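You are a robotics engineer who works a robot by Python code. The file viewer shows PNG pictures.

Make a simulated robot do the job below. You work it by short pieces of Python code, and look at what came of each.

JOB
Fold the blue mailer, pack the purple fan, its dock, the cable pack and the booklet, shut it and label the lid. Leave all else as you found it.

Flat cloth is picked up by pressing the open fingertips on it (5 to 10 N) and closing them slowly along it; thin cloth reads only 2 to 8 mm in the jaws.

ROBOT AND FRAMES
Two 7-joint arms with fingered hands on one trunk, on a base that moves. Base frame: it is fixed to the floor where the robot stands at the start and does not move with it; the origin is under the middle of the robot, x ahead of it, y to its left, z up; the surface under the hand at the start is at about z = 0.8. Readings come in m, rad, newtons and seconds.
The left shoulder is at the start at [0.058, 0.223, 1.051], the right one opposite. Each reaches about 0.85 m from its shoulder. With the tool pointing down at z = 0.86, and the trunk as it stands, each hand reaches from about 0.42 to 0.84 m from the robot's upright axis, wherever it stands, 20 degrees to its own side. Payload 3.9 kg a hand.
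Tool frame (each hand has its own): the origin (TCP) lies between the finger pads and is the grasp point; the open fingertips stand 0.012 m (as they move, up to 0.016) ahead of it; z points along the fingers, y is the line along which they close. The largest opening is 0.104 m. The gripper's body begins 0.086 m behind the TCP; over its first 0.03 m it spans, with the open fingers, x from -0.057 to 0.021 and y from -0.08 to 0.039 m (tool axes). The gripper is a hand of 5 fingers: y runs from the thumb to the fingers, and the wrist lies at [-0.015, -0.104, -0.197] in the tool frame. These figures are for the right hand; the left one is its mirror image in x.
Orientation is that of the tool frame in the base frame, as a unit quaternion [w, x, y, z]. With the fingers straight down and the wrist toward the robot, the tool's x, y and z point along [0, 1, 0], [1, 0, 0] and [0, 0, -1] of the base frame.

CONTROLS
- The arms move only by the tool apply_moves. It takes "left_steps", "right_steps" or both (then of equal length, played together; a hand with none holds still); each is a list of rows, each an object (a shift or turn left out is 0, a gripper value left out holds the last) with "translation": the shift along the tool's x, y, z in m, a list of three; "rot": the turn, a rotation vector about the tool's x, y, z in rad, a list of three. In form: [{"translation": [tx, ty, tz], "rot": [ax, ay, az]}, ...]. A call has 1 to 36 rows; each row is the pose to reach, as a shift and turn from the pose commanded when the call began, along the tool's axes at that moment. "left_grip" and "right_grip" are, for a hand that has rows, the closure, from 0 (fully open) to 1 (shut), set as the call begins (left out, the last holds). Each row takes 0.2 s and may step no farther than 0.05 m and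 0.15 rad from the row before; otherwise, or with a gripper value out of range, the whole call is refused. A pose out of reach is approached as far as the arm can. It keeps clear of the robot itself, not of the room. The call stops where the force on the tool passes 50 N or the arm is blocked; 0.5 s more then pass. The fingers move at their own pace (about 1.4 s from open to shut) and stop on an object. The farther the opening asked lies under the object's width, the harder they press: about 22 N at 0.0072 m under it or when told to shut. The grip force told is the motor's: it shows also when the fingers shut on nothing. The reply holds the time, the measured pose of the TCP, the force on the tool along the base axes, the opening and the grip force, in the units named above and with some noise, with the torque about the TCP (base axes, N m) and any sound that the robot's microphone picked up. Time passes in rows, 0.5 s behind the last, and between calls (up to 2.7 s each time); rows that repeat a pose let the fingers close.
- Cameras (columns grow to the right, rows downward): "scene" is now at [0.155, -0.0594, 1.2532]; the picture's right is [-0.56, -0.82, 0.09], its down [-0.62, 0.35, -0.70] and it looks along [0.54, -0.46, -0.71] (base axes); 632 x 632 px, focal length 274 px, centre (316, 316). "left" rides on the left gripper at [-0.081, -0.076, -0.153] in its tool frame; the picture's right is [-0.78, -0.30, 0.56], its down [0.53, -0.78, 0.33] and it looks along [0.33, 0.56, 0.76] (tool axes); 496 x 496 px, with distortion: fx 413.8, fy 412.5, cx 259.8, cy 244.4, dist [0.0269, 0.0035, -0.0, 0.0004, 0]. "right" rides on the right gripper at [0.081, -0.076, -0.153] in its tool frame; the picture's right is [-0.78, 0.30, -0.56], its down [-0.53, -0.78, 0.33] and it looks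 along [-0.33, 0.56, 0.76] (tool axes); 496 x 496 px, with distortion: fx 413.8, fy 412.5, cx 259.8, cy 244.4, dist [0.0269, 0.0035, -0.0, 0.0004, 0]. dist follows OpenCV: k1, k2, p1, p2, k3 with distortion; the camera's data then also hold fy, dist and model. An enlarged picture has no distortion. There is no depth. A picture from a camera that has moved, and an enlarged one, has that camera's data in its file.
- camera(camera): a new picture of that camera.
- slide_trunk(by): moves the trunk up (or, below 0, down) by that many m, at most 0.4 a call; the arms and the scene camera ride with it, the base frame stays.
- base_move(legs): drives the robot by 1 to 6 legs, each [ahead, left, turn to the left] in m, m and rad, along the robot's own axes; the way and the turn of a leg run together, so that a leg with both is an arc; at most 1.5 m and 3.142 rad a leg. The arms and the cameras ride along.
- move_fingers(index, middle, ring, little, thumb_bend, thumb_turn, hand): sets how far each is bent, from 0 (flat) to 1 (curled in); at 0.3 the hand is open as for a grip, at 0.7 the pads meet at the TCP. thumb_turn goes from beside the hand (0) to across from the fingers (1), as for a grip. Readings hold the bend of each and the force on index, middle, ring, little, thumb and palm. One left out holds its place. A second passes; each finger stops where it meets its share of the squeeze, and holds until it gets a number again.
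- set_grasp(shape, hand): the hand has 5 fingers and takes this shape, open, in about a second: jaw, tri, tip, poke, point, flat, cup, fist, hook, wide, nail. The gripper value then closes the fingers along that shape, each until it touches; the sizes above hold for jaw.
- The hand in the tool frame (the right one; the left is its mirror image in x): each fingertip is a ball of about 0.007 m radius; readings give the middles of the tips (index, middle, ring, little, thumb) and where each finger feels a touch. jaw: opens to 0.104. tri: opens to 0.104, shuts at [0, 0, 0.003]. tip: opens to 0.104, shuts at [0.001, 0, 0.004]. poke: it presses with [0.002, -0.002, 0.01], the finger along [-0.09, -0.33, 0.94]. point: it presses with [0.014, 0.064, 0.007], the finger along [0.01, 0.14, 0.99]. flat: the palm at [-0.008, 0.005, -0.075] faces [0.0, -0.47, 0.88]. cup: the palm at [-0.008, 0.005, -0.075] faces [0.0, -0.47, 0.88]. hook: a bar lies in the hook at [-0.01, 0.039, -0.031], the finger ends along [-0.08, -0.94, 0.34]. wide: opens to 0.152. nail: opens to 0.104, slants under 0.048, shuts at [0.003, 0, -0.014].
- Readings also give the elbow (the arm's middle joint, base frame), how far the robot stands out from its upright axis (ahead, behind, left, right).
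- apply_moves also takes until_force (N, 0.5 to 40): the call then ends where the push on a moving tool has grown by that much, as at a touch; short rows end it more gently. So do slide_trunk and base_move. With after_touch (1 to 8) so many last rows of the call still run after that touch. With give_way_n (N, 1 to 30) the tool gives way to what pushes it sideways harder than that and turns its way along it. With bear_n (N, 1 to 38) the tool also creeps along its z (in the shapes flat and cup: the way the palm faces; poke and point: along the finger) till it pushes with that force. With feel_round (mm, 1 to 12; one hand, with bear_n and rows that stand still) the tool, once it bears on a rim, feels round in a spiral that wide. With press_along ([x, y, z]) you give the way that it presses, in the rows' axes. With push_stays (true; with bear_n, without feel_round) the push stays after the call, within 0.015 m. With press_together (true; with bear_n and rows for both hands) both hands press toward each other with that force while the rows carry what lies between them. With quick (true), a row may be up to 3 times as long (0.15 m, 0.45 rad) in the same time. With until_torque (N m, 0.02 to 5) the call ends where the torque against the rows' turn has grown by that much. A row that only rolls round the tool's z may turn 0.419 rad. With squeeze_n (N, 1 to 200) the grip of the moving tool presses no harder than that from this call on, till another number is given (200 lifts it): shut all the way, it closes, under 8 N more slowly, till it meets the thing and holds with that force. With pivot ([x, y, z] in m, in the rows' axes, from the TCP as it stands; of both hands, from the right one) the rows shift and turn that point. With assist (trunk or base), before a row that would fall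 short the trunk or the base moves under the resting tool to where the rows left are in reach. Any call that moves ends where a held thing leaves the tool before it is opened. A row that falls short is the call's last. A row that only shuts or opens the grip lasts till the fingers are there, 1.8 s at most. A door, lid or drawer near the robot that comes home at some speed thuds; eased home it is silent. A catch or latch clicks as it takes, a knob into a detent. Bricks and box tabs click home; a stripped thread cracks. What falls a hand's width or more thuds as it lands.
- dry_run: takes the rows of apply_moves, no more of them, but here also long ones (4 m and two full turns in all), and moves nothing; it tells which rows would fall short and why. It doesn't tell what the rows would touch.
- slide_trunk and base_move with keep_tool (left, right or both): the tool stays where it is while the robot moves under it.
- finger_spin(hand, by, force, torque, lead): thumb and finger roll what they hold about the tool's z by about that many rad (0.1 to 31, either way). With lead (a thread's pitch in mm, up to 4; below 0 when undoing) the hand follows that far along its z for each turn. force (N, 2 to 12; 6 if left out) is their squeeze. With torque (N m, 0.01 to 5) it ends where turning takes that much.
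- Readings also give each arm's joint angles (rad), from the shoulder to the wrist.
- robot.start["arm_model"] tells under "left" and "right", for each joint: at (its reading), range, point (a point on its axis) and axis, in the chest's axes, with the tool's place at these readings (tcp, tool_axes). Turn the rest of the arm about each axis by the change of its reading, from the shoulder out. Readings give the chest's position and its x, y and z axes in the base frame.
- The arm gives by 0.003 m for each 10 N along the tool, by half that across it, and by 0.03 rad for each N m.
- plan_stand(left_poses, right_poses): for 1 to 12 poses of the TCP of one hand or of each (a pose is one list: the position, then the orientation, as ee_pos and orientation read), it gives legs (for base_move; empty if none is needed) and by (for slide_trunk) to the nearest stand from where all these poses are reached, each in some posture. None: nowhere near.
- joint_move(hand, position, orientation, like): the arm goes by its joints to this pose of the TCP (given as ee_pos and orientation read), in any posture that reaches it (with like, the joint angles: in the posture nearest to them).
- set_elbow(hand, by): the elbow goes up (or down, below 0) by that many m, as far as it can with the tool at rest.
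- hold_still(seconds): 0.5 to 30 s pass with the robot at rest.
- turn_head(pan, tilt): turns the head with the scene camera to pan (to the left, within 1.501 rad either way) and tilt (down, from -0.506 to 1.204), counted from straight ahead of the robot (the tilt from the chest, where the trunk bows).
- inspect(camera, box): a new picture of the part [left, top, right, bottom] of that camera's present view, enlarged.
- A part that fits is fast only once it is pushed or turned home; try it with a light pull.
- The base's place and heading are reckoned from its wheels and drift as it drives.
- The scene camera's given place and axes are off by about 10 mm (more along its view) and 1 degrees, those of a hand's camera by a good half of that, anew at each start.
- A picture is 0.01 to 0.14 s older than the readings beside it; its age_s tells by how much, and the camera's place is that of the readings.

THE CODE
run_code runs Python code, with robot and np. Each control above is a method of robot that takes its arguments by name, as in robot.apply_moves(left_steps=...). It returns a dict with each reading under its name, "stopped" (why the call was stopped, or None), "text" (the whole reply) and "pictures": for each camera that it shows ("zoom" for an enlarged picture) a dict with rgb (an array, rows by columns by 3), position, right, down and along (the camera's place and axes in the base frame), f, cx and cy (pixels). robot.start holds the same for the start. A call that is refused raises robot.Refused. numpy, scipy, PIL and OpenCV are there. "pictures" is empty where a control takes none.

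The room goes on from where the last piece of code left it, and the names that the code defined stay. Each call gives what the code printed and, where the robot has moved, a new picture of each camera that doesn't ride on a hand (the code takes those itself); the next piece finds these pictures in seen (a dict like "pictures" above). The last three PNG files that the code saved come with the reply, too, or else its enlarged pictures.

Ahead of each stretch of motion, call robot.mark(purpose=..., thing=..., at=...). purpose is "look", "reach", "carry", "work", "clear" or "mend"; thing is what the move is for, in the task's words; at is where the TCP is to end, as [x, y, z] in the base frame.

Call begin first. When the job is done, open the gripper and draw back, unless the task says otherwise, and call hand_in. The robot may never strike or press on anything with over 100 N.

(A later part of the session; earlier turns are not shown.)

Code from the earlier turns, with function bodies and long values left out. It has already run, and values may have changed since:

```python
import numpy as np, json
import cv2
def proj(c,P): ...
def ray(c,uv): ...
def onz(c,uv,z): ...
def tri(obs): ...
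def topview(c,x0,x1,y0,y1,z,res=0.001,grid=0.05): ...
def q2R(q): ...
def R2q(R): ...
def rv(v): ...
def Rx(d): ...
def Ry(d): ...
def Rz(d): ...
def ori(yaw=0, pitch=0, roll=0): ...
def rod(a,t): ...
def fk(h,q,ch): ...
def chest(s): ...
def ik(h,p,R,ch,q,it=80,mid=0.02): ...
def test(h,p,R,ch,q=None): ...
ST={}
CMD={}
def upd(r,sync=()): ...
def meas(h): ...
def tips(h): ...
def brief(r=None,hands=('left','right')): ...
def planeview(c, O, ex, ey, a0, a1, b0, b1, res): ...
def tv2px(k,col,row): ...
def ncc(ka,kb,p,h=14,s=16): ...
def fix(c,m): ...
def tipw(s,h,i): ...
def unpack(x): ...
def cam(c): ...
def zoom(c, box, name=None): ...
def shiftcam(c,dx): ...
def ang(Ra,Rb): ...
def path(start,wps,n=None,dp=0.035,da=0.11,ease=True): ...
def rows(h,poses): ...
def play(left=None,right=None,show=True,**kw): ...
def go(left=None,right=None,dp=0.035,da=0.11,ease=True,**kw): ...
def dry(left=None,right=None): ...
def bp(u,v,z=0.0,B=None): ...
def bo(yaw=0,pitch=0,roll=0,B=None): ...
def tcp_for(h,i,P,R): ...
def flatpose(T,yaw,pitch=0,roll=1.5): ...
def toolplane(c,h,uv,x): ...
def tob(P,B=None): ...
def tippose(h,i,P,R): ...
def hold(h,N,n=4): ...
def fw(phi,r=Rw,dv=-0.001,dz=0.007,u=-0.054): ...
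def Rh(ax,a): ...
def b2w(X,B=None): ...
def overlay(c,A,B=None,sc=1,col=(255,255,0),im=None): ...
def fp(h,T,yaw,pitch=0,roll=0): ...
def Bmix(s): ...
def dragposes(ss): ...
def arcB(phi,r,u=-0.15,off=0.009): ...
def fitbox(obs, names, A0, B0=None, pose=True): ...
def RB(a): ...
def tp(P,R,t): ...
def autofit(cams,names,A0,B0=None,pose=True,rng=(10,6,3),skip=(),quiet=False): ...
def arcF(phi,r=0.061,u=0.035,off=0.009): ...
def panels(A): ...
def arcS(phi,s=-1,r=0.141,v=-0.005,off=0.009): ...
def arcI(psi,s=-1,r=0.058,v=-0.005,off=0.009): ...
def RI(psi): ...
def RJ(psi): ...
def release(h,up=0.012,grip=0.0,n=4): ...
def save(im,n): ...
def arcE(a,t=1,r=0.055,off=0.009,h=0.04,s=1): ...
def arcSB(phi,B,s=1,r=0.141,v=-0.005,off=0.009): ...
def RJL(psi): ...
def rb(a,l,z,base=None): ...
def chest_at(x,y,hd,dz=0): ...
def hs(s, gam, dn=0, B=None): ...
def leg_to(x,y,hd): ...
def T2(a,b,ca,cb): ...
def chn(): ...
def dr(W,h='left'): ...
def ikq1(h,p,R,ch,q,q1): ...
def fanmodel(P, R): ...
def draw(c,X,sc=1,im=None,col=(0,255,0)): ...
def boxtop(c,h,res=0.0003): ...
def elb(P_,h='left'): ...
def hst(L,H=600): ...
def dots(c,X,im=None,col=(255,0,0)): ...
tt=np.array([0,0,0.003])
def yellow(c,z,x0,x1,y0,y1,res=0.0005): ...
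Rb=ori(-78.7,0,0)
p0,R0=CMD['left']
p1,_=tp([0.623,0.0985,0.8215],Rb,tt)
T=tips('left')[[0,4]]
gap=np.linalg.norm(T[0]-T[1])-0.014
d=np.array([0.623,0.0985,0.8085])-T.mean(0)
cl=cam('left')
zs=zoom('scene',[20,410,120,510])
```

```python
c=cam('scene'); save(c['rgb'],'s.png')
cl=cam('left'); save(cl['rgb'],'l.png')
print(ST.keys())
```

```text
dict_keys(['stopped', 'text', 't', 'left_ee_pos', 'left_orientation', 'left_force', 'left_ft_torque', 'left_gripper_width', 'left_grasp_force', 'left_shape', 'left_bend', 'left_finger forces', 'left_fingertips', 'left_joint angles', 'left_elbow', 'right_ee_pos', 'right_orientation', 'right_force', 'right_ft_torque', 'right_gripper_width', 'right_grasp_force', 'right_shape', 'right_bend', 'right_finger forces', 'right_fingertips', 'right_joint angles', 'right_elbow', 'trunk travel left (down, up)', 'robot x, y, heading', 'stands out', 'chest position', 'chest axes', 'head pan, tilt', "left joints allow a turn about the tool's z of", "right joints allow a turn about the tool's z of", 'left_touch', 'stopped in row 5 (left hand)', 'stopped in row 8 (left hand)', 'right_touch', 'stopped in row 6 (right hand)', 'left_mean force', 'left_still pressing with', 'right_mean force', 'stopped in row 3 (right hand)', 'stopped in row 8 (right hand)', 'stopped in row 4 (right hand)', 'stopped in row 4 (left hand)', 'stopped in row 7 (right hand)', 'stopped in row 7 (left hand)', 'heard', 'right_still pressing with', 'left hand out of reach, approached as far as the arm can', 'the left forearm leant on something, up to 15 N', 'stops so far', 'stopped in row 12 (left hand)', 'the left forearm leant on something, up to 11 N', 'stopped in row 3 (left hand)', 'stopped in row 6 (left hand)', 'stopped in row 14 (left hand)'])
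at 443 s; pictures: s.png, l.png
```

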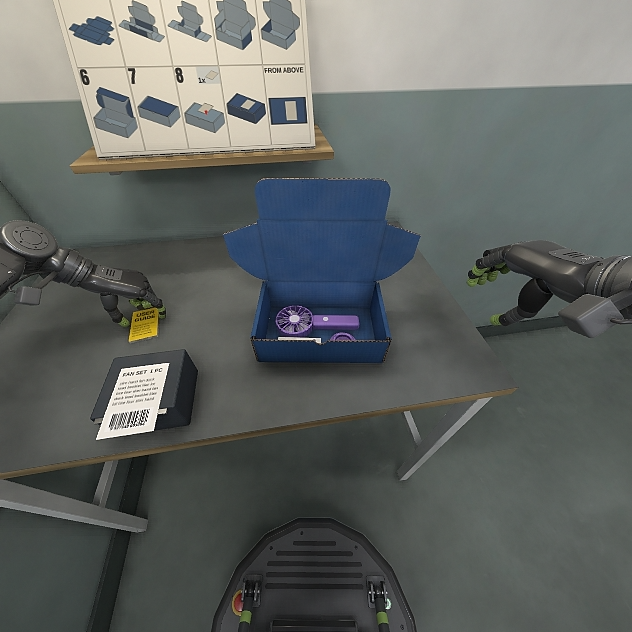

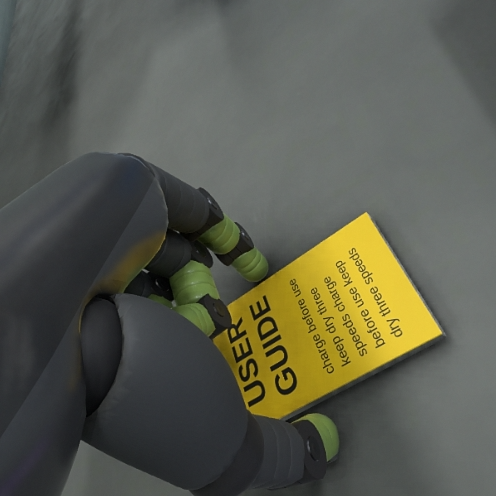

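```python
print(ST['text'])
print(CMD['left'], meas('left'))
print(tips('left'))
z=zoom('scene',[60,260,220,420],'z.png')
save(topview(c,0.28,0.75,-0.15,0.40,0.803,0.0007),'t.png')
```

```text
t: 442.5
left_ee_pos: [0.6226, 0.0971, 0.8113]
left_orientation: [0.004, 0.995, 0.096, 0.001]
left_force: [1.0, -2.0, 4.9]
left_mean force: [0.42, -1.56, 5.29]
left_ft_torque: [-0.08, -0.01, -0.01]
left_gripper_width: 0.0605
left_grasp_force: 0.1
left_shape: tip
left_bend: [0.49, 0.93, 0.95, 0.96, 0.44, 1.0]
left_finger forces: [3.9, 0.0, 0.1, 0.0, 1.3, 0.0]
left_fingertips: [[0.0008, 0.0344, 0.0039], [0.0089, -0.0039, -0.0471], [0.0254, -0.0068, -0.0553], [0.0357, -0.008, -0.0624], [0.0005, -0.0426, 0.0027]]
left_touch: [[-0.0022, 0.0371, 0.0122], -, -, -, [-0.0037, -0.0473, 0.0112]]
left_joint angles: [1.244, 0.939, -1.04, 1.03, 1.892, -1.367, -1.29]
left_elbow: [0.3149, 0.2335, 1.0085]
right_ee_pos: [0.4294, -0.5288, 0.9821]
right_orientation: [0.115, 0.649, 0.741, 0.127]
right_force: [0.1, 0.3, 0.2]
right_mean force: [0.0, -0.04, 0.02]
right_ft_torque: [0.01, 0.0, 0.02]
right_gripper_width: 0.0516
right_grasp_force: 0.1
right_shape: jaw
right_bend: [0.5, 0.5, 0.5, 0.5, 0.51, 1.0]
right_finger forces: [0.0, 0.1, 0.1, 0.0, 0.1, 0.1]
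right_fingertips: [[0.0057, 0.0333, 0.0041], [-0.0106, 0.0334, 0.004], [-0.0272, 0.0327, 0.0006], [-0.0417, 0.0357, -0.0118], [0.0001, -0.0335, 0.0029]]
right_joint angles: [1.836, 1.466, -1.555, 2.388, 1.002, -0.927, 0.869]
right_elbow: [0.0425, -0.7661, 1.1009]
left joints allow a turn about the tool's z of: [0.698, -4.189]
trunk travel left (down, up): [-0.212, 0.179]
robot x, y, heading: [0.0166, -0.2127, -0.131]
stands out: [0.625, 0.41, 0.55, 0.614]
chest position: [0.0241, -0.2128, 1.0951]
chest axes: [[0.9846, -0.1303, -0.1162], [0.1312, 0.9914, 0.0005], [0.1152, -0.0157, 0.9932]]
head pan, tilt: [0.0, 0.719]
stops so far: 1
(array([0.6226, 0.0971, 0.8113]), array([[ 0.9816,  0.1912,  0.0028],
       [ 0.1912, -0.9815, -0.0078],
       [ 0.0012,  0.0082, -1.    ]])) (array([0.6226, 0.0971, 0.8113]), array([[ 0.9816,  0.1912,  0.0028],
       [ 0.1912, -0.9815, -0.0078],
       [ 0.0012,  0.0082, -1.    ]]))
[[0.63   0.0635 0.8077]
 [0.6305 0.103  0.8584]
 [0.6461 0.1091 0.8666]
 [0.6559 0.1123 0.8737]
 [0.615  0.139  0.8083]]
at 443 s; pictures: z.png, t.png
```

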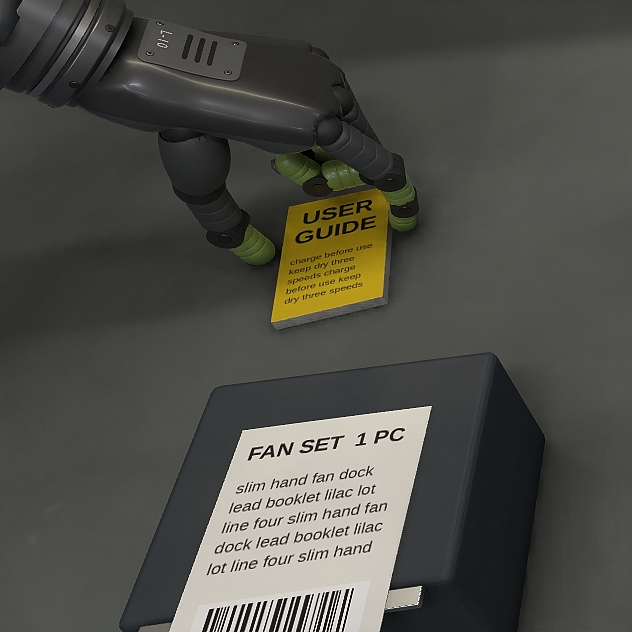

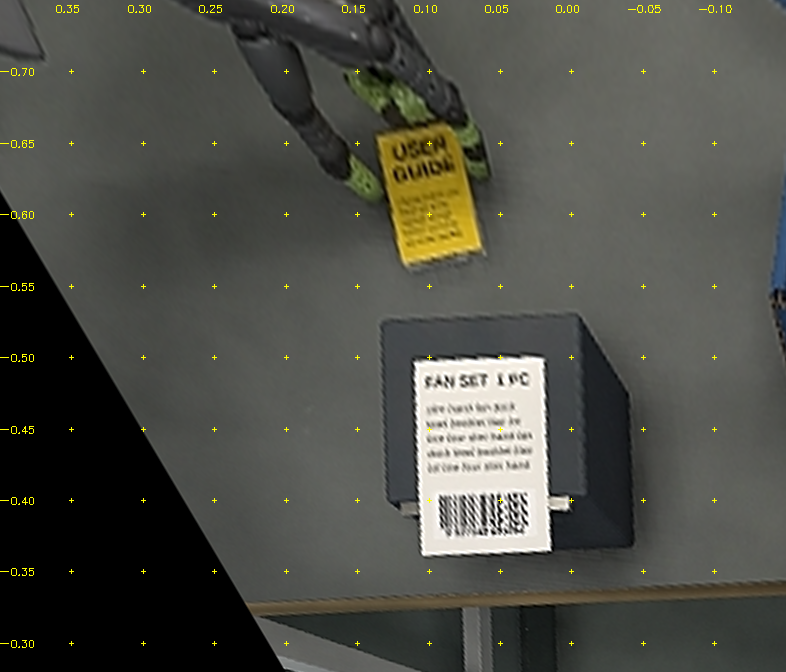

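```python
tt=np.array([0,0,0.003])
p,R=CMD['left']
z0=p[2]
W=[(np.array([0.555,0.152,z0]),ori(-80)),(np.array([0.47,0.183,z0]),ori(-82)),(np.array([0.364,0.188,z0]),ori(-84))]
P_=path(CMD['left'],W,dp=0.02)
print(np.round(elb(P_),3))
print(dr(W))
robot.mark(purpose='reach',thing='booklet',at=[float(x) for x in p])
r=play(left=[(p,R)]*4,left_grip=0.515,squeeze_n=7,bear_n=3.5)
print(np.round(tips('left')[[0,4]],4),ST['left_grasp_force'])
cl=cam('left'); save(cl['rgb'],'l.png')
```

```text
[[0.306 0.242 1.012 0.98 ]
 [0.295 0.252 1.014 1.023]
 [0.283 0.262 1.016 1.071]
 [0.269 0.272 1.019 1.123]
 [0.255 0.283 1.023 1.178]
 [0.239 0.293 1.029 1.237]
 [0.222 0.302 1.037 1.3  ]
 [0.204 0.311 1.046 1.367]
 [0.187 0.318 1.058 1.434]
 [0.171 0.323 1.07  1.499]
 [0.156 0.327 1.083 1.563]
 [0.142 0.33  1.097 1.625]
 [0.13  0.331 1.11  1.682]
 [0.118 0.331 1.123 1.735]
 [0.108 0.331 1.134 1.781]
 [0.099 0.33  1.143 1.822]]
every row is in reach
  > left joints allow a turn about the tool's z of: [0.698, -4.189]
  > stops so far: 1
left p [0.622  0.0981 0.8107] F [-1.2, 1.3, 4.9] w 0.0508 ff [6.5, 0.0, 0.0, 0.1, 2.5, 0.0] q [1.246, 0.941, -1.04, 1.033, 1.89, -1.37, -1.286]
right p [ 0.4294 -0.5283  0.9823] F [0.4, 0.2, 0.1] w 0.0516 ff [0.1, 0.0, 0.0, 0.0, 0.1, 0.1] q [1.836, 1.466, -1.555, 2.388, 1.002, -0.927, 0.869]
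[[0.6281 0.0699 0.8064]
 [0.6145 0.1368 0.8075]] 0.9
at 444 s; pictures: scene, l.png
```

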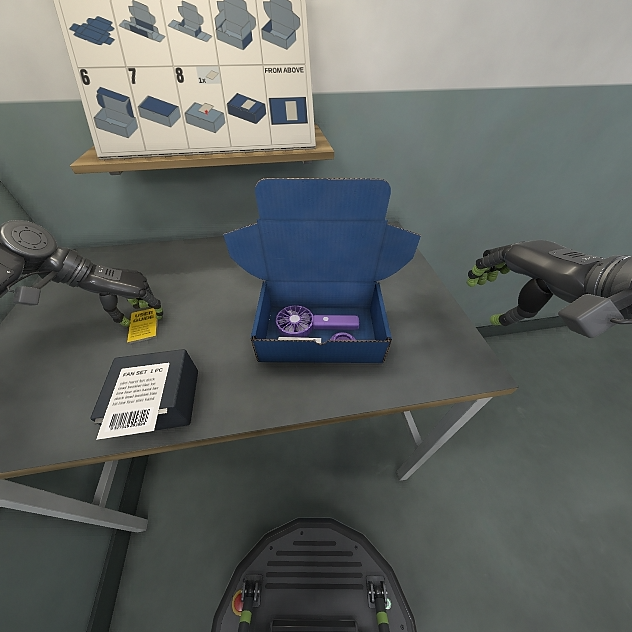

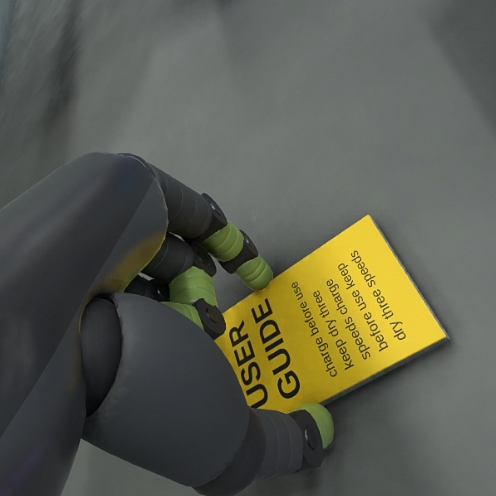

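```python
def elb2(P_,chs,h='left',q=None):
    q=np.array(ST[h+'_joint angles']) if q is None else q;ez=[]
    for (p_,R_),ch in zip(P_,chs):
        q,e1,e2,ps=ik(h,p_,R_,ch,q,it=20,mid=0.0);ez.append(np.r_[ps[3],q[1],q[3],e1,e2])
    return np.array(ez),q
x0,y0,h0=ST['robot x, y, heading']
np.set_printoptions(linewidth=200,suppress=True)
for bx,by in[(-0.08,-0.20),(-0.08,-0.24)]:
    print('base',bx,by)
    # slide A by arm, B by base, C by arm
    z0=0.8107
    A=path(CMD['left'],[(np.array([0.555,0.152,z0]),ori(-80)),(np.array([0.47,0.183,z0]),ori(-82))],dp=0.04)
    e,q=elb2(A,[chn()]*len(A));print(np.round(e[-1],3))
    ch=chest_at(bx,by,np.degrees(h0))
    B_=[(A[-1][0]+np.array([bx-x0,by-y0,0])*1,A[-1][1])]
    e,q=elb2(B_,[ch],q=q);print(B_[0][0],np.round(e[-1],3))
    C=path(B_[0],[(np.array([0.364,0.188,z0]),ori(-84)),(np.array([0.31,0.183,0.806]),ori(-84))],dp=0.04)
    e,q=elb2(C,[ch]*len(C),q=q);print(np.round(e[-1],3))
    D=path(C[-1],[(np.array([0.33,0.17,0.90]),ori(-84)),(np.array([0.45,0.08,0.93]),ori(-88)),(bp(0.04,-0.015,0.13),bo(-90)),(bp(0.04,-0.015,0.028),bo(-90))],dp=0.05)
    e,q=elb2(D,[ch]*len(D),q=q);print(np.round(e,3))
```

```text
base -0.08 -0.2
[0.175 0.323 1.066 1.483 1.546 0.    0.   ]
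[0.3734 0.1957 0.8107] [0.078 0.335 1.066 1.483 1.546 0.    0.   ]
[0.035 0.344 1.108 1.673 1.787 0.    0.   ]
[[0.028 0.344 1.116 1.701 1.81  0.    0.   ]
 [0.031 0.344 1.114 1.686 1.807 0.    0.   ]
 [0.046 0.343 1.101 1.624 1.781 0.    0.   ]
 [0.087 0.333 1.069 1.454 1.697 0.    0.   ]
 [0.145 0.306 1.038 1.233 1.568 0.    0.   ]
 [0.189 0.276 1.026 1.069 1.465 0.    0.   ]
 [0.218 0.25  1.021 0.95  1.428 0.    0.   ]
 [0.25  0.214 1.019 0.809 1.384 0.    0.   ]
 [0.278 0.169 1.02  0.653 1.31  0.    0.   ]
 [0.301 0.121 1.026 0.495 1.201 0.    0.   ]
 [0.314 0.075 1.034 0.353 1.07  0.    0.   ]
 [0.32  0.04  1.043 0.246 0.948 0.    0.   ]
 [0.321 0.022 1.049 0.193 0.875 0.    0.   ]
 [0.32  0.023 1.04  0.195 0.877 0.    0.   ]
 [0.316 0.025 1.018 0.199 0.879 0.    0.   ]
 [0.31  0.023 0.998 0.192 0.852 0.    0.   ]]
base -0.08 -0.24
[0.175 0.323 1.066 1.483 1.546 0.    0.   ]
[0.3734 0.1557 0.8107] [0.078 0.295 1.066 1.483 1.546 0.    0.   ]
[0.032 0.304 1.112 1.69  1.671 0.    0.   ]
[[0.024 0.304 1.12  1.72  1.694 0.    0.   ]
 [0.026 0.304 1.119 1.71  1.693 0.    0.   ]
 [0.039 0.304 1.108 1.653 1.671 0.    0.   ]
 [0.078 0.296 1.075 1.488 1.595 0.    0.   ]
 [0.136 0.271 1.041 1.266 1.477 0.    0.   ]
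 [0.179 0.244 1.029 1.105 1.386 0.    0.   ]
 [0.207 0.22  1.023 0.995 1.367 0.    0.   ]
 [0.238 0.188 1.019 0.863 1.347 0.    0.   ]
 [0.267 0.148 1.018 0.716 1.301 0.    0.   ]
 [0.291 0.104 1.022 0.568 1.22  0.    0.   ]
 [0.307 0.062 1.029 0.434 1.116 0.    0.   ]
 [0.315 0.03  1.036 0.335 1.018 0.    0.   ]
 [0.318 0.014 1.04  0.287 0.959 0.    0.   ]
 [0.317 0.014 1.032 0.288 0.961 0.    0.   ]
 [0.312 0.016 1.01  0.293 0.962 0.    0.   ]
 [0.306 0.015 0.99  0.287 0.938 0.    0.   ]]
at 444 s; pictures: none, as the robot has not moved
```

```python
z0=CMD['left'][0][2]
W=[(np.array([0.555,0.148,z0]),ori(-80)),(np.array([0.47,0.176,z0]),ori(-82)),(np.array([0.42,0.18,z0]),ori(-83))]
robot.mark(purpose='carry',thing='booklet',at=[0.42,0.18,float(z0)])
r=go(left=W,dp=0.02,bear_n=5)
print(np.round(tips('left')[[0,4]],4),ST['left_grasp_force'])
cl=cam('left'); save(cl['rgb'],'l.png')
c=cam('scene'); save(topview(c,0.25,0.60,0.0,0.35,0.803,0.0006),'t.png')
print(yellow(cl,0.806,0.3,0.6,0.05,0.3))
```

```text
> left joints allow a turn about the tool's z of: [2.269, -0.873]
  > stops so far: 1
left p [0.4208 0.1794 0.8122] F [2.0, 0.2, 4.6] w 0.0514 ff [7.3, 0.0, 0.0, 0.1, 3.3, 0.1] q [0.813, 1.646, -1.014, 1.723, 2.267, -1.1, -1.492]
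right p [ 0.4286 -0.528   0.9828] F [0.3, -0.2, 1.0] w 0.0516 ff [0.1, 0.0, 0.1, 0.0, 0.0, 0.0] q [1.836, 1.466, -1.555, 2.388, 1.002, -0.927, 0.869]
[[0.4256 0.1497 0.8081]
 [0.4176 0.2166 0.8092]] 3.2
(array([0.4088, 0.1818]), 90.4, 57.4, 8.7)
at 447 s; pictures: scene, l.png, t.png
```

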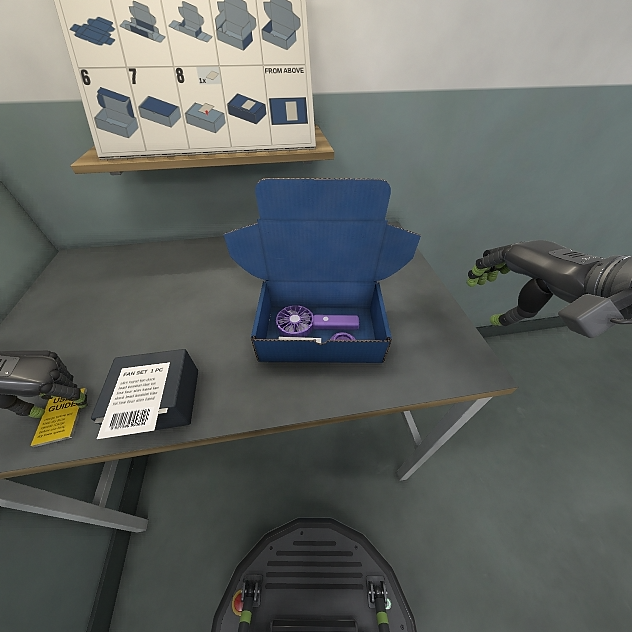

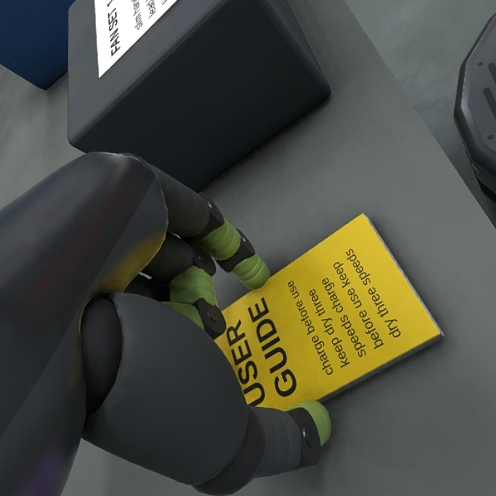

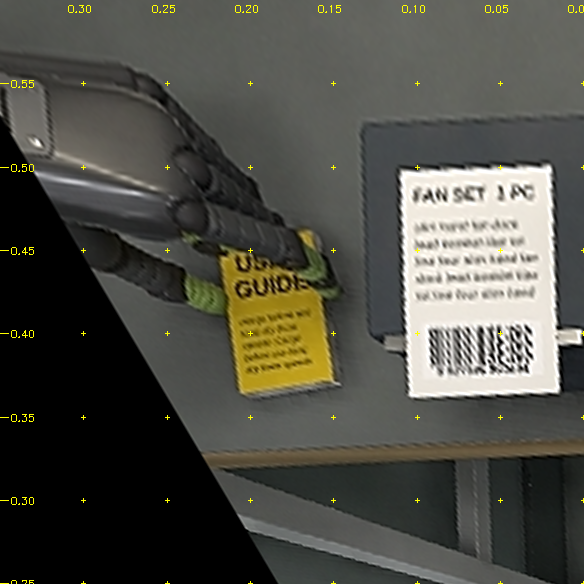

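```python
a=topview(cl,0.28,0.48,0.05,0.27,0.800,0.0004,0.02);b=topview(c,0.28,0.48,0.05,0.27,0.800,0.0004,0.02)
save(hst([a,b]),'t.png')
for px in [(385,110),(410,150),(440,195),(470,240),(492,272)]:
    print(px,np.round(onz(cl,px,0.800),4))
for px in [(363,213),(440,334)]:
    print(px,np.round(onz(cl,px,0.806),4))
```

```text
(385, 110) [0.3431 0.1002 0.8   ]
(410, 150) [0.3416 0.1266 0.8   ]
(440, 195) [0.3396 0.1525 0.8   ]
(470, 240) [0.3379 0.1746 0.8   ]
(492, 272) [0.3367 0.1885 0.8   ]
(363, 213) [0.3685 0.1471 0.806 ]
(440, 334) [0.3599 0.2036 0.806 ]
at 447 s; pictures: t.png
```

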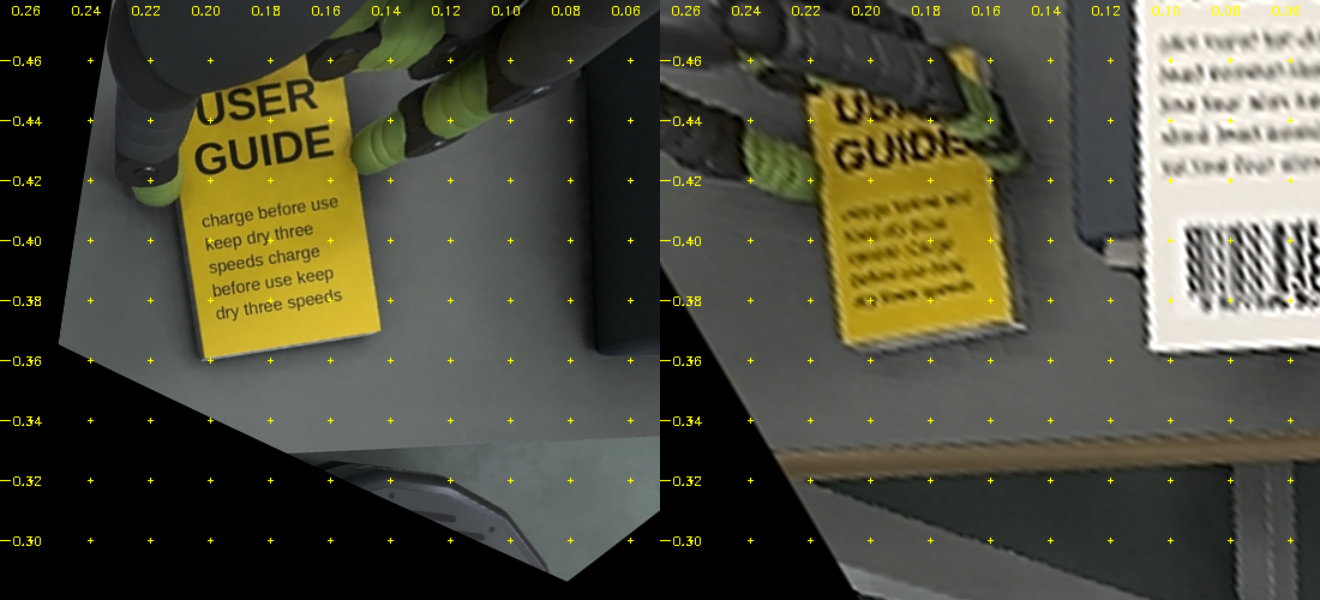

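```python
z0=CMD['left'][0][2]
robot.mark(purpose='carry',thing='booklet',at=[0.355,0.178,float(z0)])
r=go(left=[(np.array([0.355,0.178,z0]),ori(-88))],dp=0.014,bear_n=5)
print(np.round(tips('left')[[0,4]],4),ST['left_grasp_force'])
cl=cam('left'); save(cl['rgb'],'l.png')
c=cam('scene')
a=topview(cl,0.26,0.44,0.07,0.27,0.803,0.0004,0.02);b=topview(c,0.26,0.44,0.07,0.27,0.803,0.0004,0.02)
save(hst([a,b]),'t.png')
print(yellow(cl,0.806,0.25,0.5,0.05,0.3))
```

```text
> left joints allow a turn about the tool's z of: [2.269, -1.92]
  > stops so far: 1
left p [0.3553 0.179  0.812 ] F [2.8, 0.2, 6.3] w 0.0509 ff [7.7, 0.1, 0.1, 0.0, 3.2, 0.0] q [0.785, 1.82, -1.124, 1.894, 2.365, -1.037, -1.663]
right p [ 0.4285 -0.5281  0.9828] F [-0.1, -0.8, -0.4] w 0.0516 ff [0.0, 0.1, 0.0, 0.0, 0.0, 0.0] q [1.836, 1.466, -1.555, 2.388, 1.002, -0.927, 0.869]
[[0.3571 0.1503 0.8079]
 [0.3552 0.2172 0.8088]] 2.0
(array([0.3435, 0.1824]), 90.5, 57.3, 2.6)
at 449 s; pictures: scene, l.png, t.png
```

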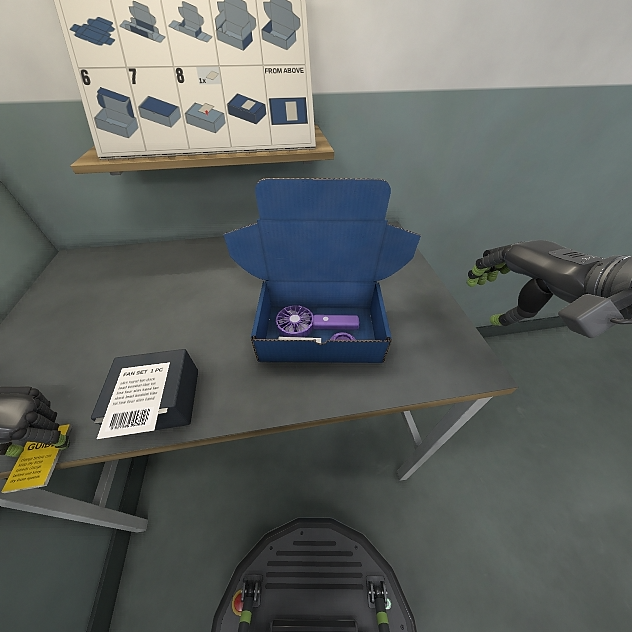

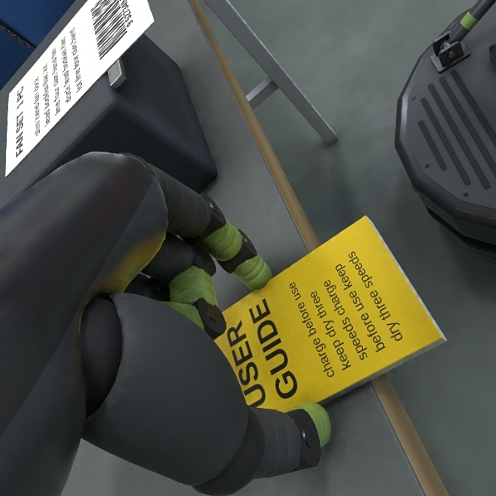

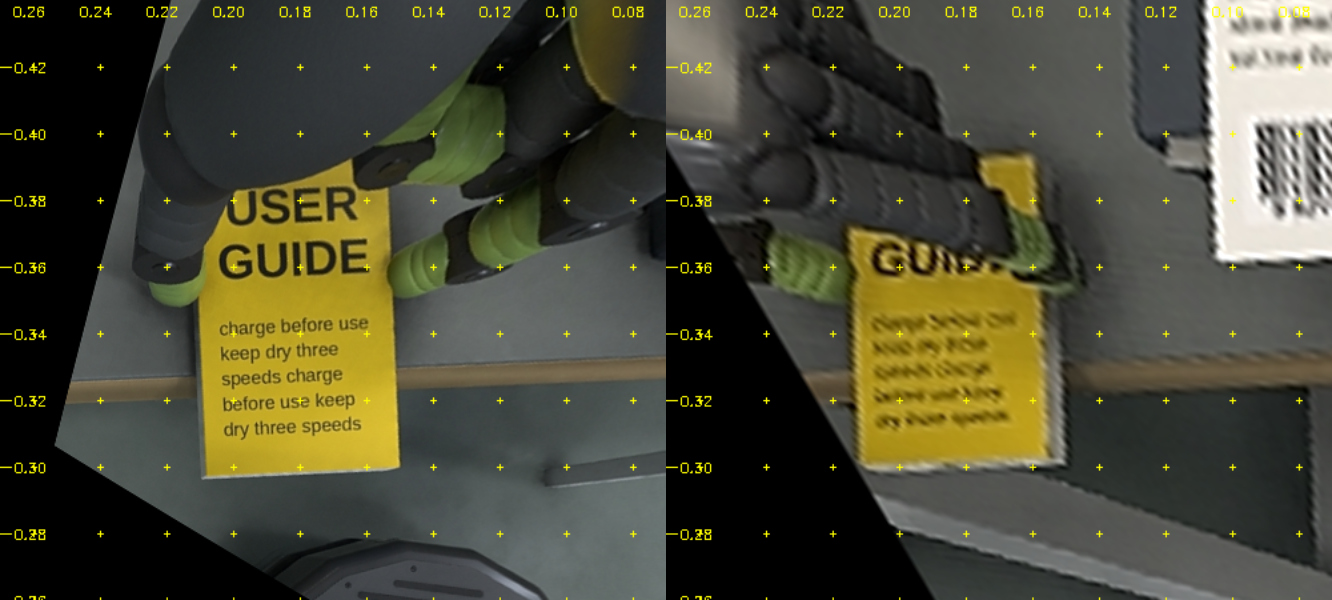

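```python
p,R=CMD['left']
robot.mark(purpose='reach',thing='booklet',at=[0.312,0.181,0.8065])
R1=ori(-87.5)
Pp=[(p,R),(p+[0,0,0.002],R),(p+[0,0.001,0.005],R)]+path((p+[0,0.001,0.005],R),[(np.array([0.333,0.181,p[2]+0.008]),R1),(np.array([0.312,0.181,p[2]+0.003]),R1)],n=4)
r=play(left=Pp,left_grip=0.33,squeeze_n=200)
CMD['left']=meas('left')
print(np.round(tips('left')[[0,4]],4),ST['left_fingertips'])
cl=cam('left'); save(cl['rgb'],'l.png')
c=cam('scene')
a=topview(cl,0.26,0.44,0.07,0.27,0.803,0.0004,0.02);b=topview(c,0.26,0.44,0.07,0.27,0.803,0.0004,0.02)
save(hst([a,b]),'t.png')
print(yellow(cl,0.806,0.25,0.5,0.05,0.3))
```

```text
> left joints allow a turn about the tool's z of: [2.269, -1.571]
  > stops so far: 1
left p [0.3101 0.1797 0.8125] F [0.4, 0.1, -0.5] w 0.0719 ff [0.0, 0.0, 0.1, 0.0, 0.0, 0.1] q [0.801, 1.953, -1.246, 2.011, 2.428, -0.958, -1.766]
right p [ 0.4282 -0.5278  0.983 ] F [-0.2, 0.7, 0.2] w 0.0516 ff [0.0, 0.0, 0.1, 0.1, 0.0, 0.0] q [1.836, 1.466, -1.555, 2.388, 1.002, -0.927, 0.869]
[[0.3116 0.1378 0.8088]
 [0.3076 0.2226 0.809 ]] [[-0.0003, 0.0419, 0.0037], [0.008, -0.0038, -0.0483], [0.0243, -0.0069, -0.0563], [0.037, -0.0087, -0.0617], [-0.0006, -0.043, 0.0035]]
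(array([0.3215, 0.1815]), 57.7, 45.8, -87.7)
at 452 s; pictures: scene, l.png, t.png
```

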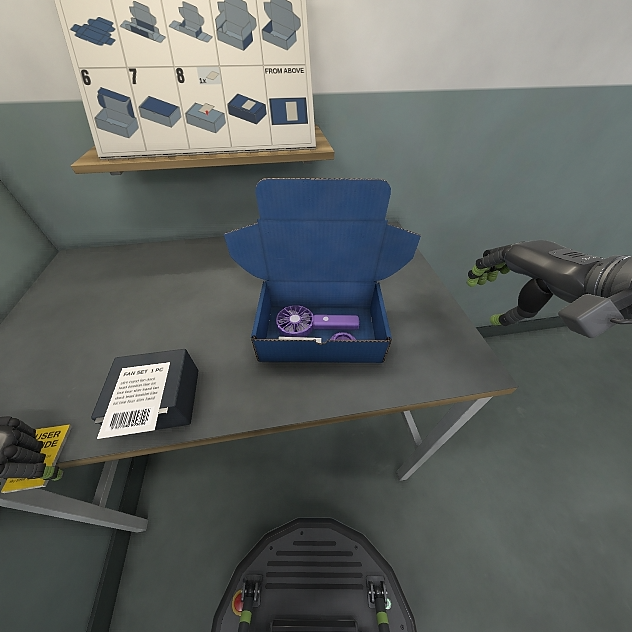

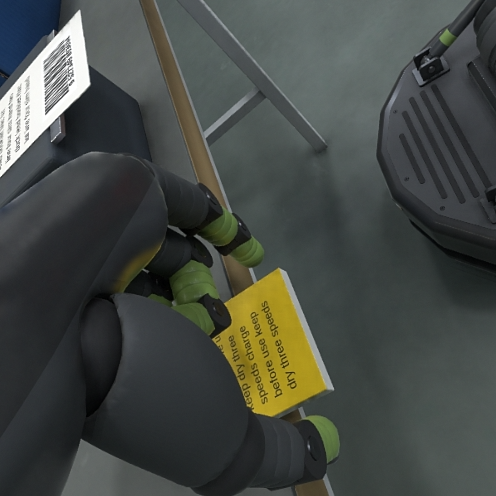

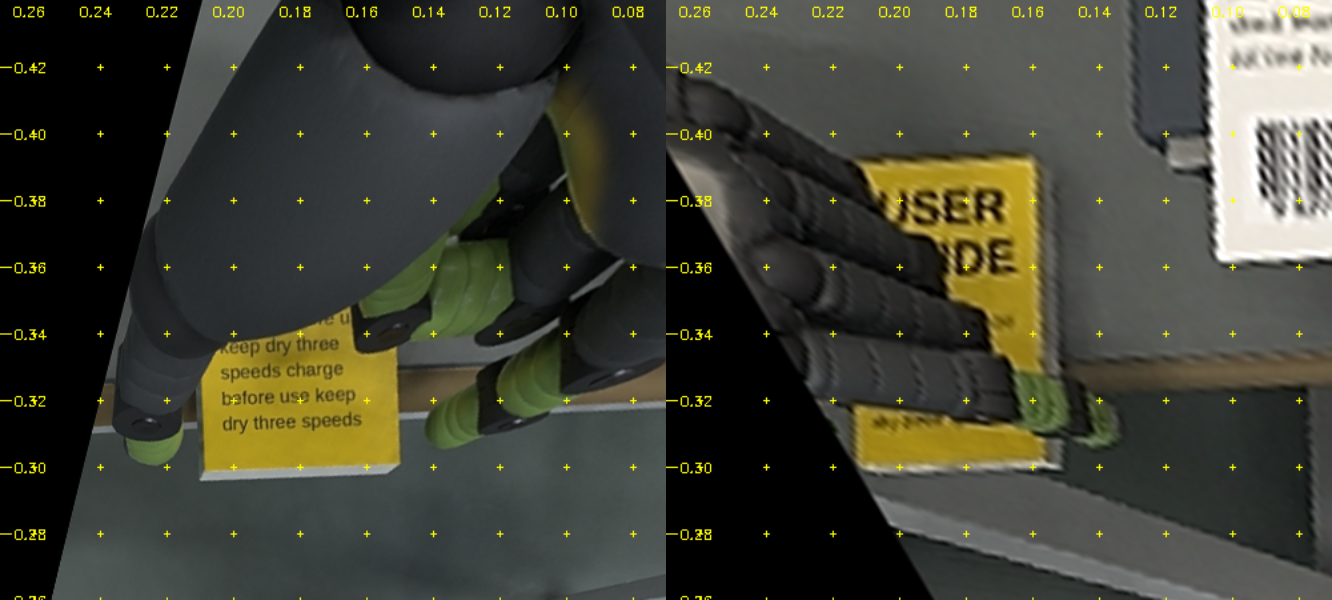

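```python
p,R=CMD['left']
T=np.array([0.3135,0.1805,0.8062])
r=play(left=[((p+T)/2,R),(T,R)],show=False)
print(meas('left')[0],np.round(tips('left')[[0,4]],4),ST['left_force'])
if abs(meas('left')[0][2]-T[2])<0.0012:
    r=play(left=[(T,R)]*2,left_grip=0.56,squeeze_n=11)
    print(np.round(tips('left')[[0,4]],4),ST['left_touch'],ST['left_grasp_force'])
cl=cam('left'); save(cl['rgb'],'l.png')
zoom('left',[200,220,380,480],'z.png')
```

```text
[0.3146 0.1827 0.806 ] [[0.3161 0.1408 0.8023]
 [0.3121 0.2256 0.8025]] [0.3, 0.3, -0.5]
  > left joints allow a turn about the tool's z of: [2.269, -1.571]
  > stops so far: 1
left p [0.3144 0.1826 0.8062] F [0.4, 0.2, 0.2] w 0.0499 ff [10.2, 0.0, 0.0, 0.0, 10.2, 0.1] q [0.796, 1.93, -1.246, 1.991, 2.421, -0.955, -1.766]
right p [ 0.4283 -0.5278  0.983 ] F [0.0, 0.8, -0.3] w 0.0516 ff [0.0, 0.0, 0.1, 0.1, 0.0, 0.1] q [1.836, 1.466, -1.555, 2.388, 1.002, -0.927, 0.869]
[[0.3154 0.1511 0.8023]
 [0.3127 0.2153 0.8034]] [[0.0007, 0.0281, 0.0038], None, None, None, [0.0004, -0.0275, 0.0025]] 11.8
at 455 s; pictures: scene, l.png, z.png
```

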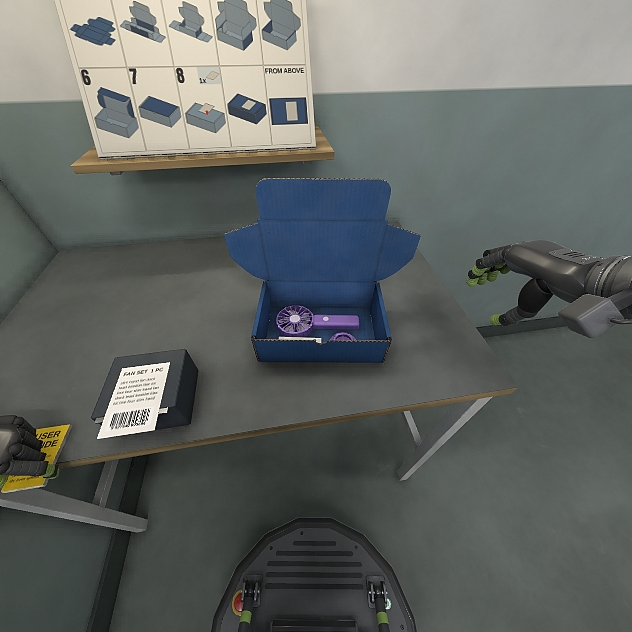

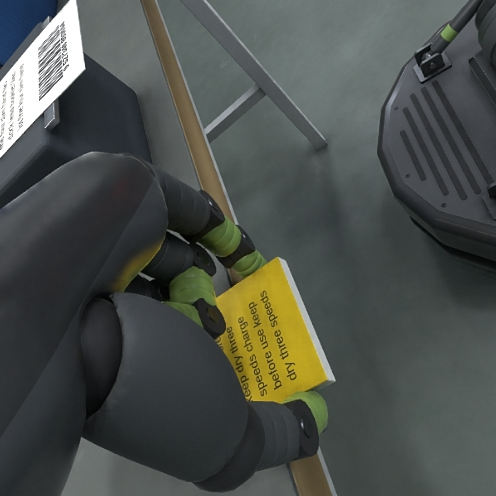

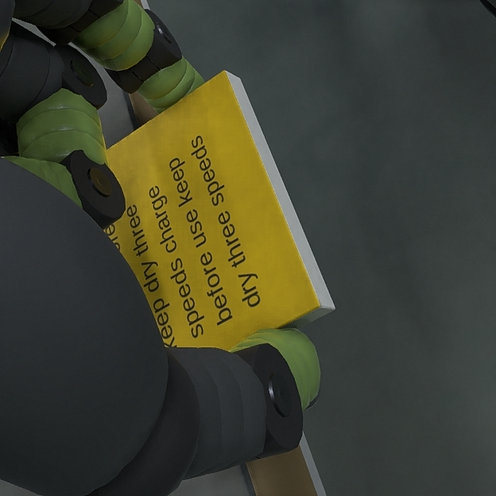

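```python
R=CMD['left'][1]
W1=[(np.array([0.322,0.182,0.83]),R),(np.array([0.37,0.178,0.885]),ori(-86)),(np.array([0.44,0.155,0.915]),ori(-85))]
W2=[(np.array([0.53,0.03,0.93]),ori(-88)),(bp(0.10,-0.015,0.125),bo(-90)),(bp(0.045,-0.015,0.105),bo(-90))]
print(np.round(elb(path(CMD['left'],W1+W2,dp=0.04)),3))
robot.mark(purpose='carry',thing='booklet',at=[float(x) for x in bp(0.04,-0.015,0.03)])
r=go(left=W1,dp=0.022)
cl=cam('left'); save(cl['rgb'],'l.png')
zoom('scene',[0,260,200,460],'z.png')
print(ST['left_elbow'])
```

```text
[[0.071 0.324 1.176 1.951]
 [0.073 0.325 1.175 1.942]
 [0.083 0.327 1.167 1.9  ]
 [0.101 0.33  1.15  1.82 ]
 [0.13  0.332 1.119 1.683]
 [0.163 0.327 1.08  1.521]
 [0.205 0.311 1.043 1.337]
 [0.245 0.288 1.02  1.18 ]
 [0.276 0.265 1.01  1.061]
 [0.296 0.248 1.004 0.981]
 [0.314 0.229 0.999 0.903]
 [0.332 0.207 0.995 0.819]
 [0.349 0.184 0.993 0.732]
 [0.364 0.159 0.992 0.647]
 [0.376 0.134 0.992 0.566]
 [0.386 0.111 0.994 0.493]
 [0.39  0.094 0.99  0.438]
 [0.392 0.079 0.985 0.392]]
  > left joints allow a turn about the tool's z of: [2.094, -1.222]
  > stops so far: 1
left p [0.4427 0.1547 0.9148] F [-0.4, -0.4, 0.2] w 0.0499 ff [10.1, 0.0, 0.0, 0.1, 10.2, 0.0] q [0.859, 1.562, -0.672, 1.726, 2.173, -1.415, -1.218]
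right p [ 0.429  -0.5278  0.9828] F [-0.3, 0.9, -0.4] w 0.0516 ff [0.0, 0.1, 0.0, 0.1, 0.0, 0.0] q [1.836, 1.466, -1.555, 2.388, 1.002, -0.927, 0.869]
[0.1549, 0.3238, 1.0908]
at 457 s; pictures: scene, l.png, z.png
```

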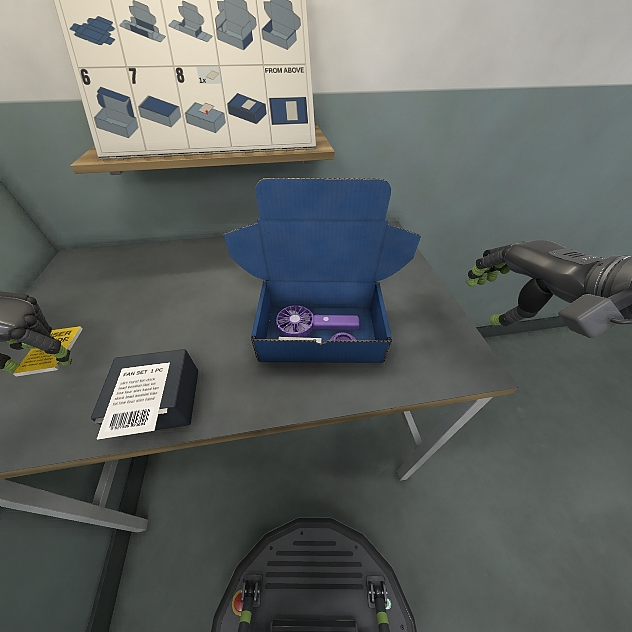

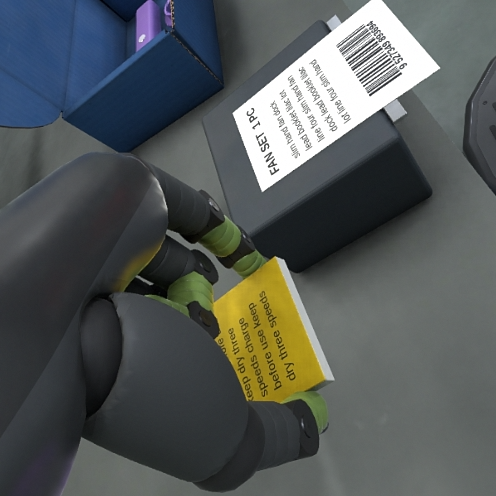

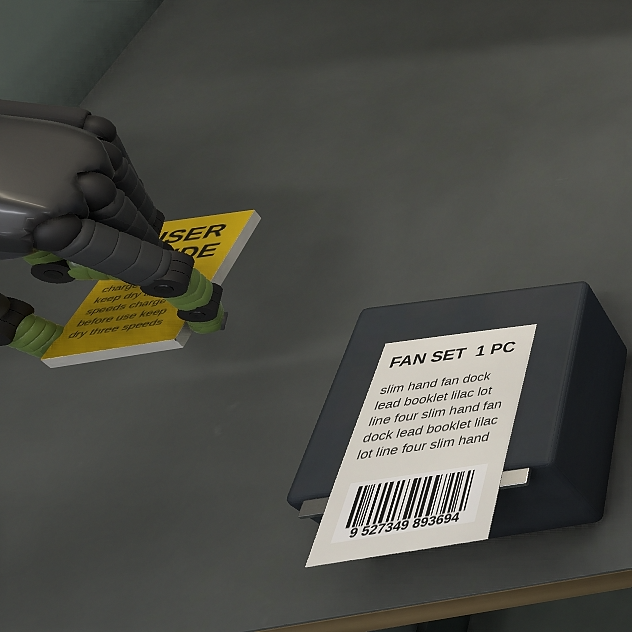

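```python
W2=[(np.array([0.525,0.03,0.93]),ori(-88)),(bp(0.13,-0.02,0.125),bo(-90)),(bp(0.045,-0.017,0.112),bo(-90))]
W3=[(bp(0.045,-0.017,0.029),bo(-90))]
print(np.round(elb(path(CMD['left'],W2+W3,dp=0.04)),3))
r=go(left=W2,dp=0.03)
cl=cam('left'); save(cl['rgb'],'l.png')
zoom('scene',[200,200,420,420],'z.png')
print(ST['left_elbow'])
print(np.round(elb(path(CMD['left'],W3,dp=0.03)),3))
```

```text
[[0.179 0.323 1.067 1.456]
 [0.211 0.309 1.043 1.325]
 [0.242 0.292 1.027 1.205]
 [0.269 0.273 1.018 1.105]
 [0.289 0.257 1.012 1.025]
 [0.309 0.238 1.006 0.942]
 [0.329 0.215 1.002 0.851]
 [0.348 0.189 0.999 0.756]
 [0.365 0.162 0.998 0.659]
 [0.379 0.133 0.998 0.567]
 [0.391 0.102 0.997 0.467]
 [0.395 0.083 0.995 0.409]
 [0.392 0.085 0.986 0.413]
 [0.385 0.087 0.97  0.419]
 [0.378 0.089 0.954 0.421]]
  > left joints allow a turn about the tool's z of: [2.094, -3.665]
  > stops so far: 1
left p [ 0.5308 -0.2466  0.9113] F [0.2, -0.3, -1.2] w 0.0494 ff [10.0, 0.0, 0.1, 0.0, 10.0, 0.0] q [1.314, 0.41, -0.927, 1.484, 1.562, -1.485, -0.639]
right p [ 0.4296 -0.5293  0.982 ] F [-0.2, -0.2, 0.5] w 0.0516 ff [0.0, 0.1, 0.1, 0.0, 0.0, 0.0] q [1.836, 1.466, -1.555, 2.388, 1.0, -0.927, 0.871]
[0.3922, 0.0802, 0.9884]
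[[0.391 0.084 0.983 0.416]
 [0.387 0.086 0.972 0.421]
 [0.382 0.088 0.961 0.423]
 [0.378 0.088 0.953 0.424]]
at 462 s; pictures: scene, l.png, z.png
```

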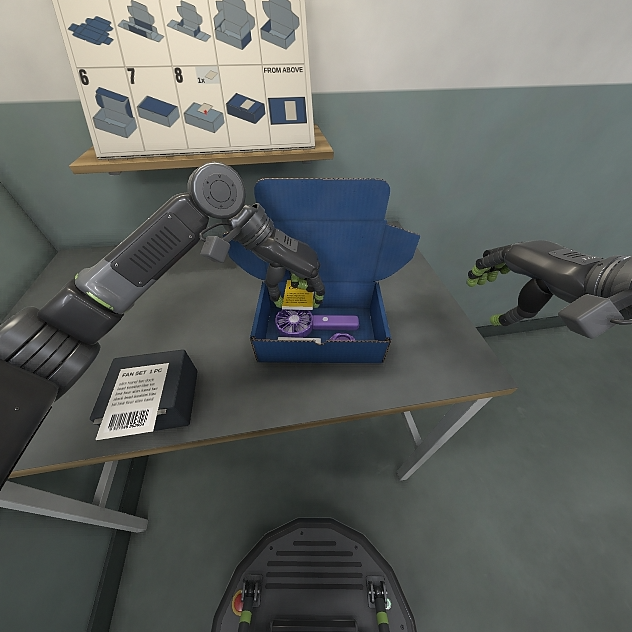

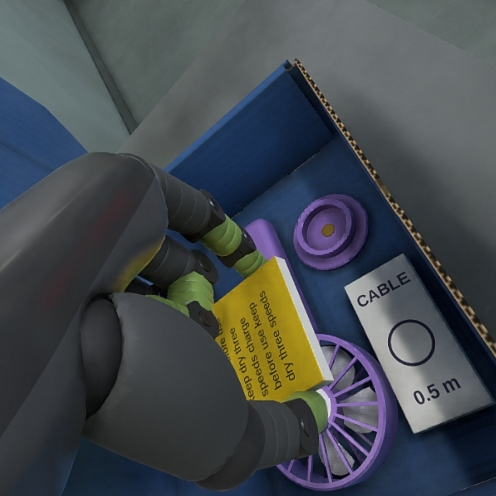

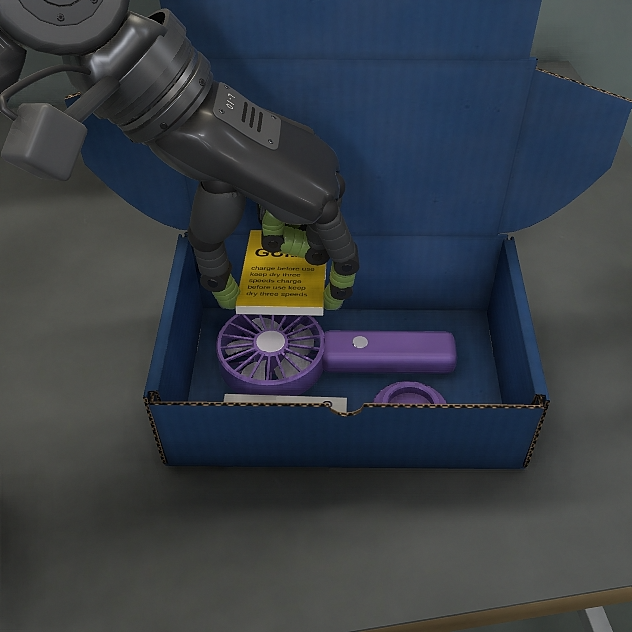

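```python
robot.mark(purpose='carry',thing='booklet',at=[float(x) for x in bp(0.047,-0.022,0.030)])
r=upd(robot.set_elbow(hand='left',by=0.03));print(ST['left_elbow'],meas('left')[0],CMD['left'][0],ST['left_joint angles'])
CMD['left']=meas('left')
W3=[(bp(0.047,-0.022,0.07),bo(-90)),(bp(0.047,-0.022,0.033),bo(-90))]
print(np.round(elb(path(CMD['left'],W3,dp=0.03)),3))
r=go(left=W3,dp=0.016)
print(tob(meas('left')[0]),ST['left_elbow'])
cl=cam('left'); save(cl['rgb'],'l.png')
zoom('scene',[230,240,400,410],'z.png')
```

```text
[0.3972, 0.0957, 1.0261] [ 0.5307 -0.2466  0.9115] [ 0.5273 -0.2456  0.9148] [1.419, 0.466, -1.103, 1.48, 1.684, -1.368, -0.646]
[[0.393 0.103 1.009 0.484]
 [0.389 0.106 0.996 0.491]
 [0.385 0.106 0.984 0.491]]
  > left joints allow a turn about the tool's z of: [2.269, -3.491]
  > stops so far: 1
left p [ 0.5196 -0.2423  0.8362] F [-0.5, 0.5, -0.1] w 0.0494 ff [10.0, 0.1, 0.1, 0.0, 10.0, 0.0] q [1.295, 0.504, -1.162, 1.532, 1.607, -1.243, -0.681]
right p [ 0.4296 -0.5294  0.9819] F [0.7, -0.3, 0.1] w 0.0516 ff [0.0, 0.1, 0.1, 0.0, 0.1, 0.0] q [1.834, 1.466, -1.555, 2.388, 1.0, -0.927, 0.871]
[[ 0.0472 -0.0251  0.0334]] [0.3852, 0.1087, 0.9859]
at 464 s; pictures: scene, l.png, z.png
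```

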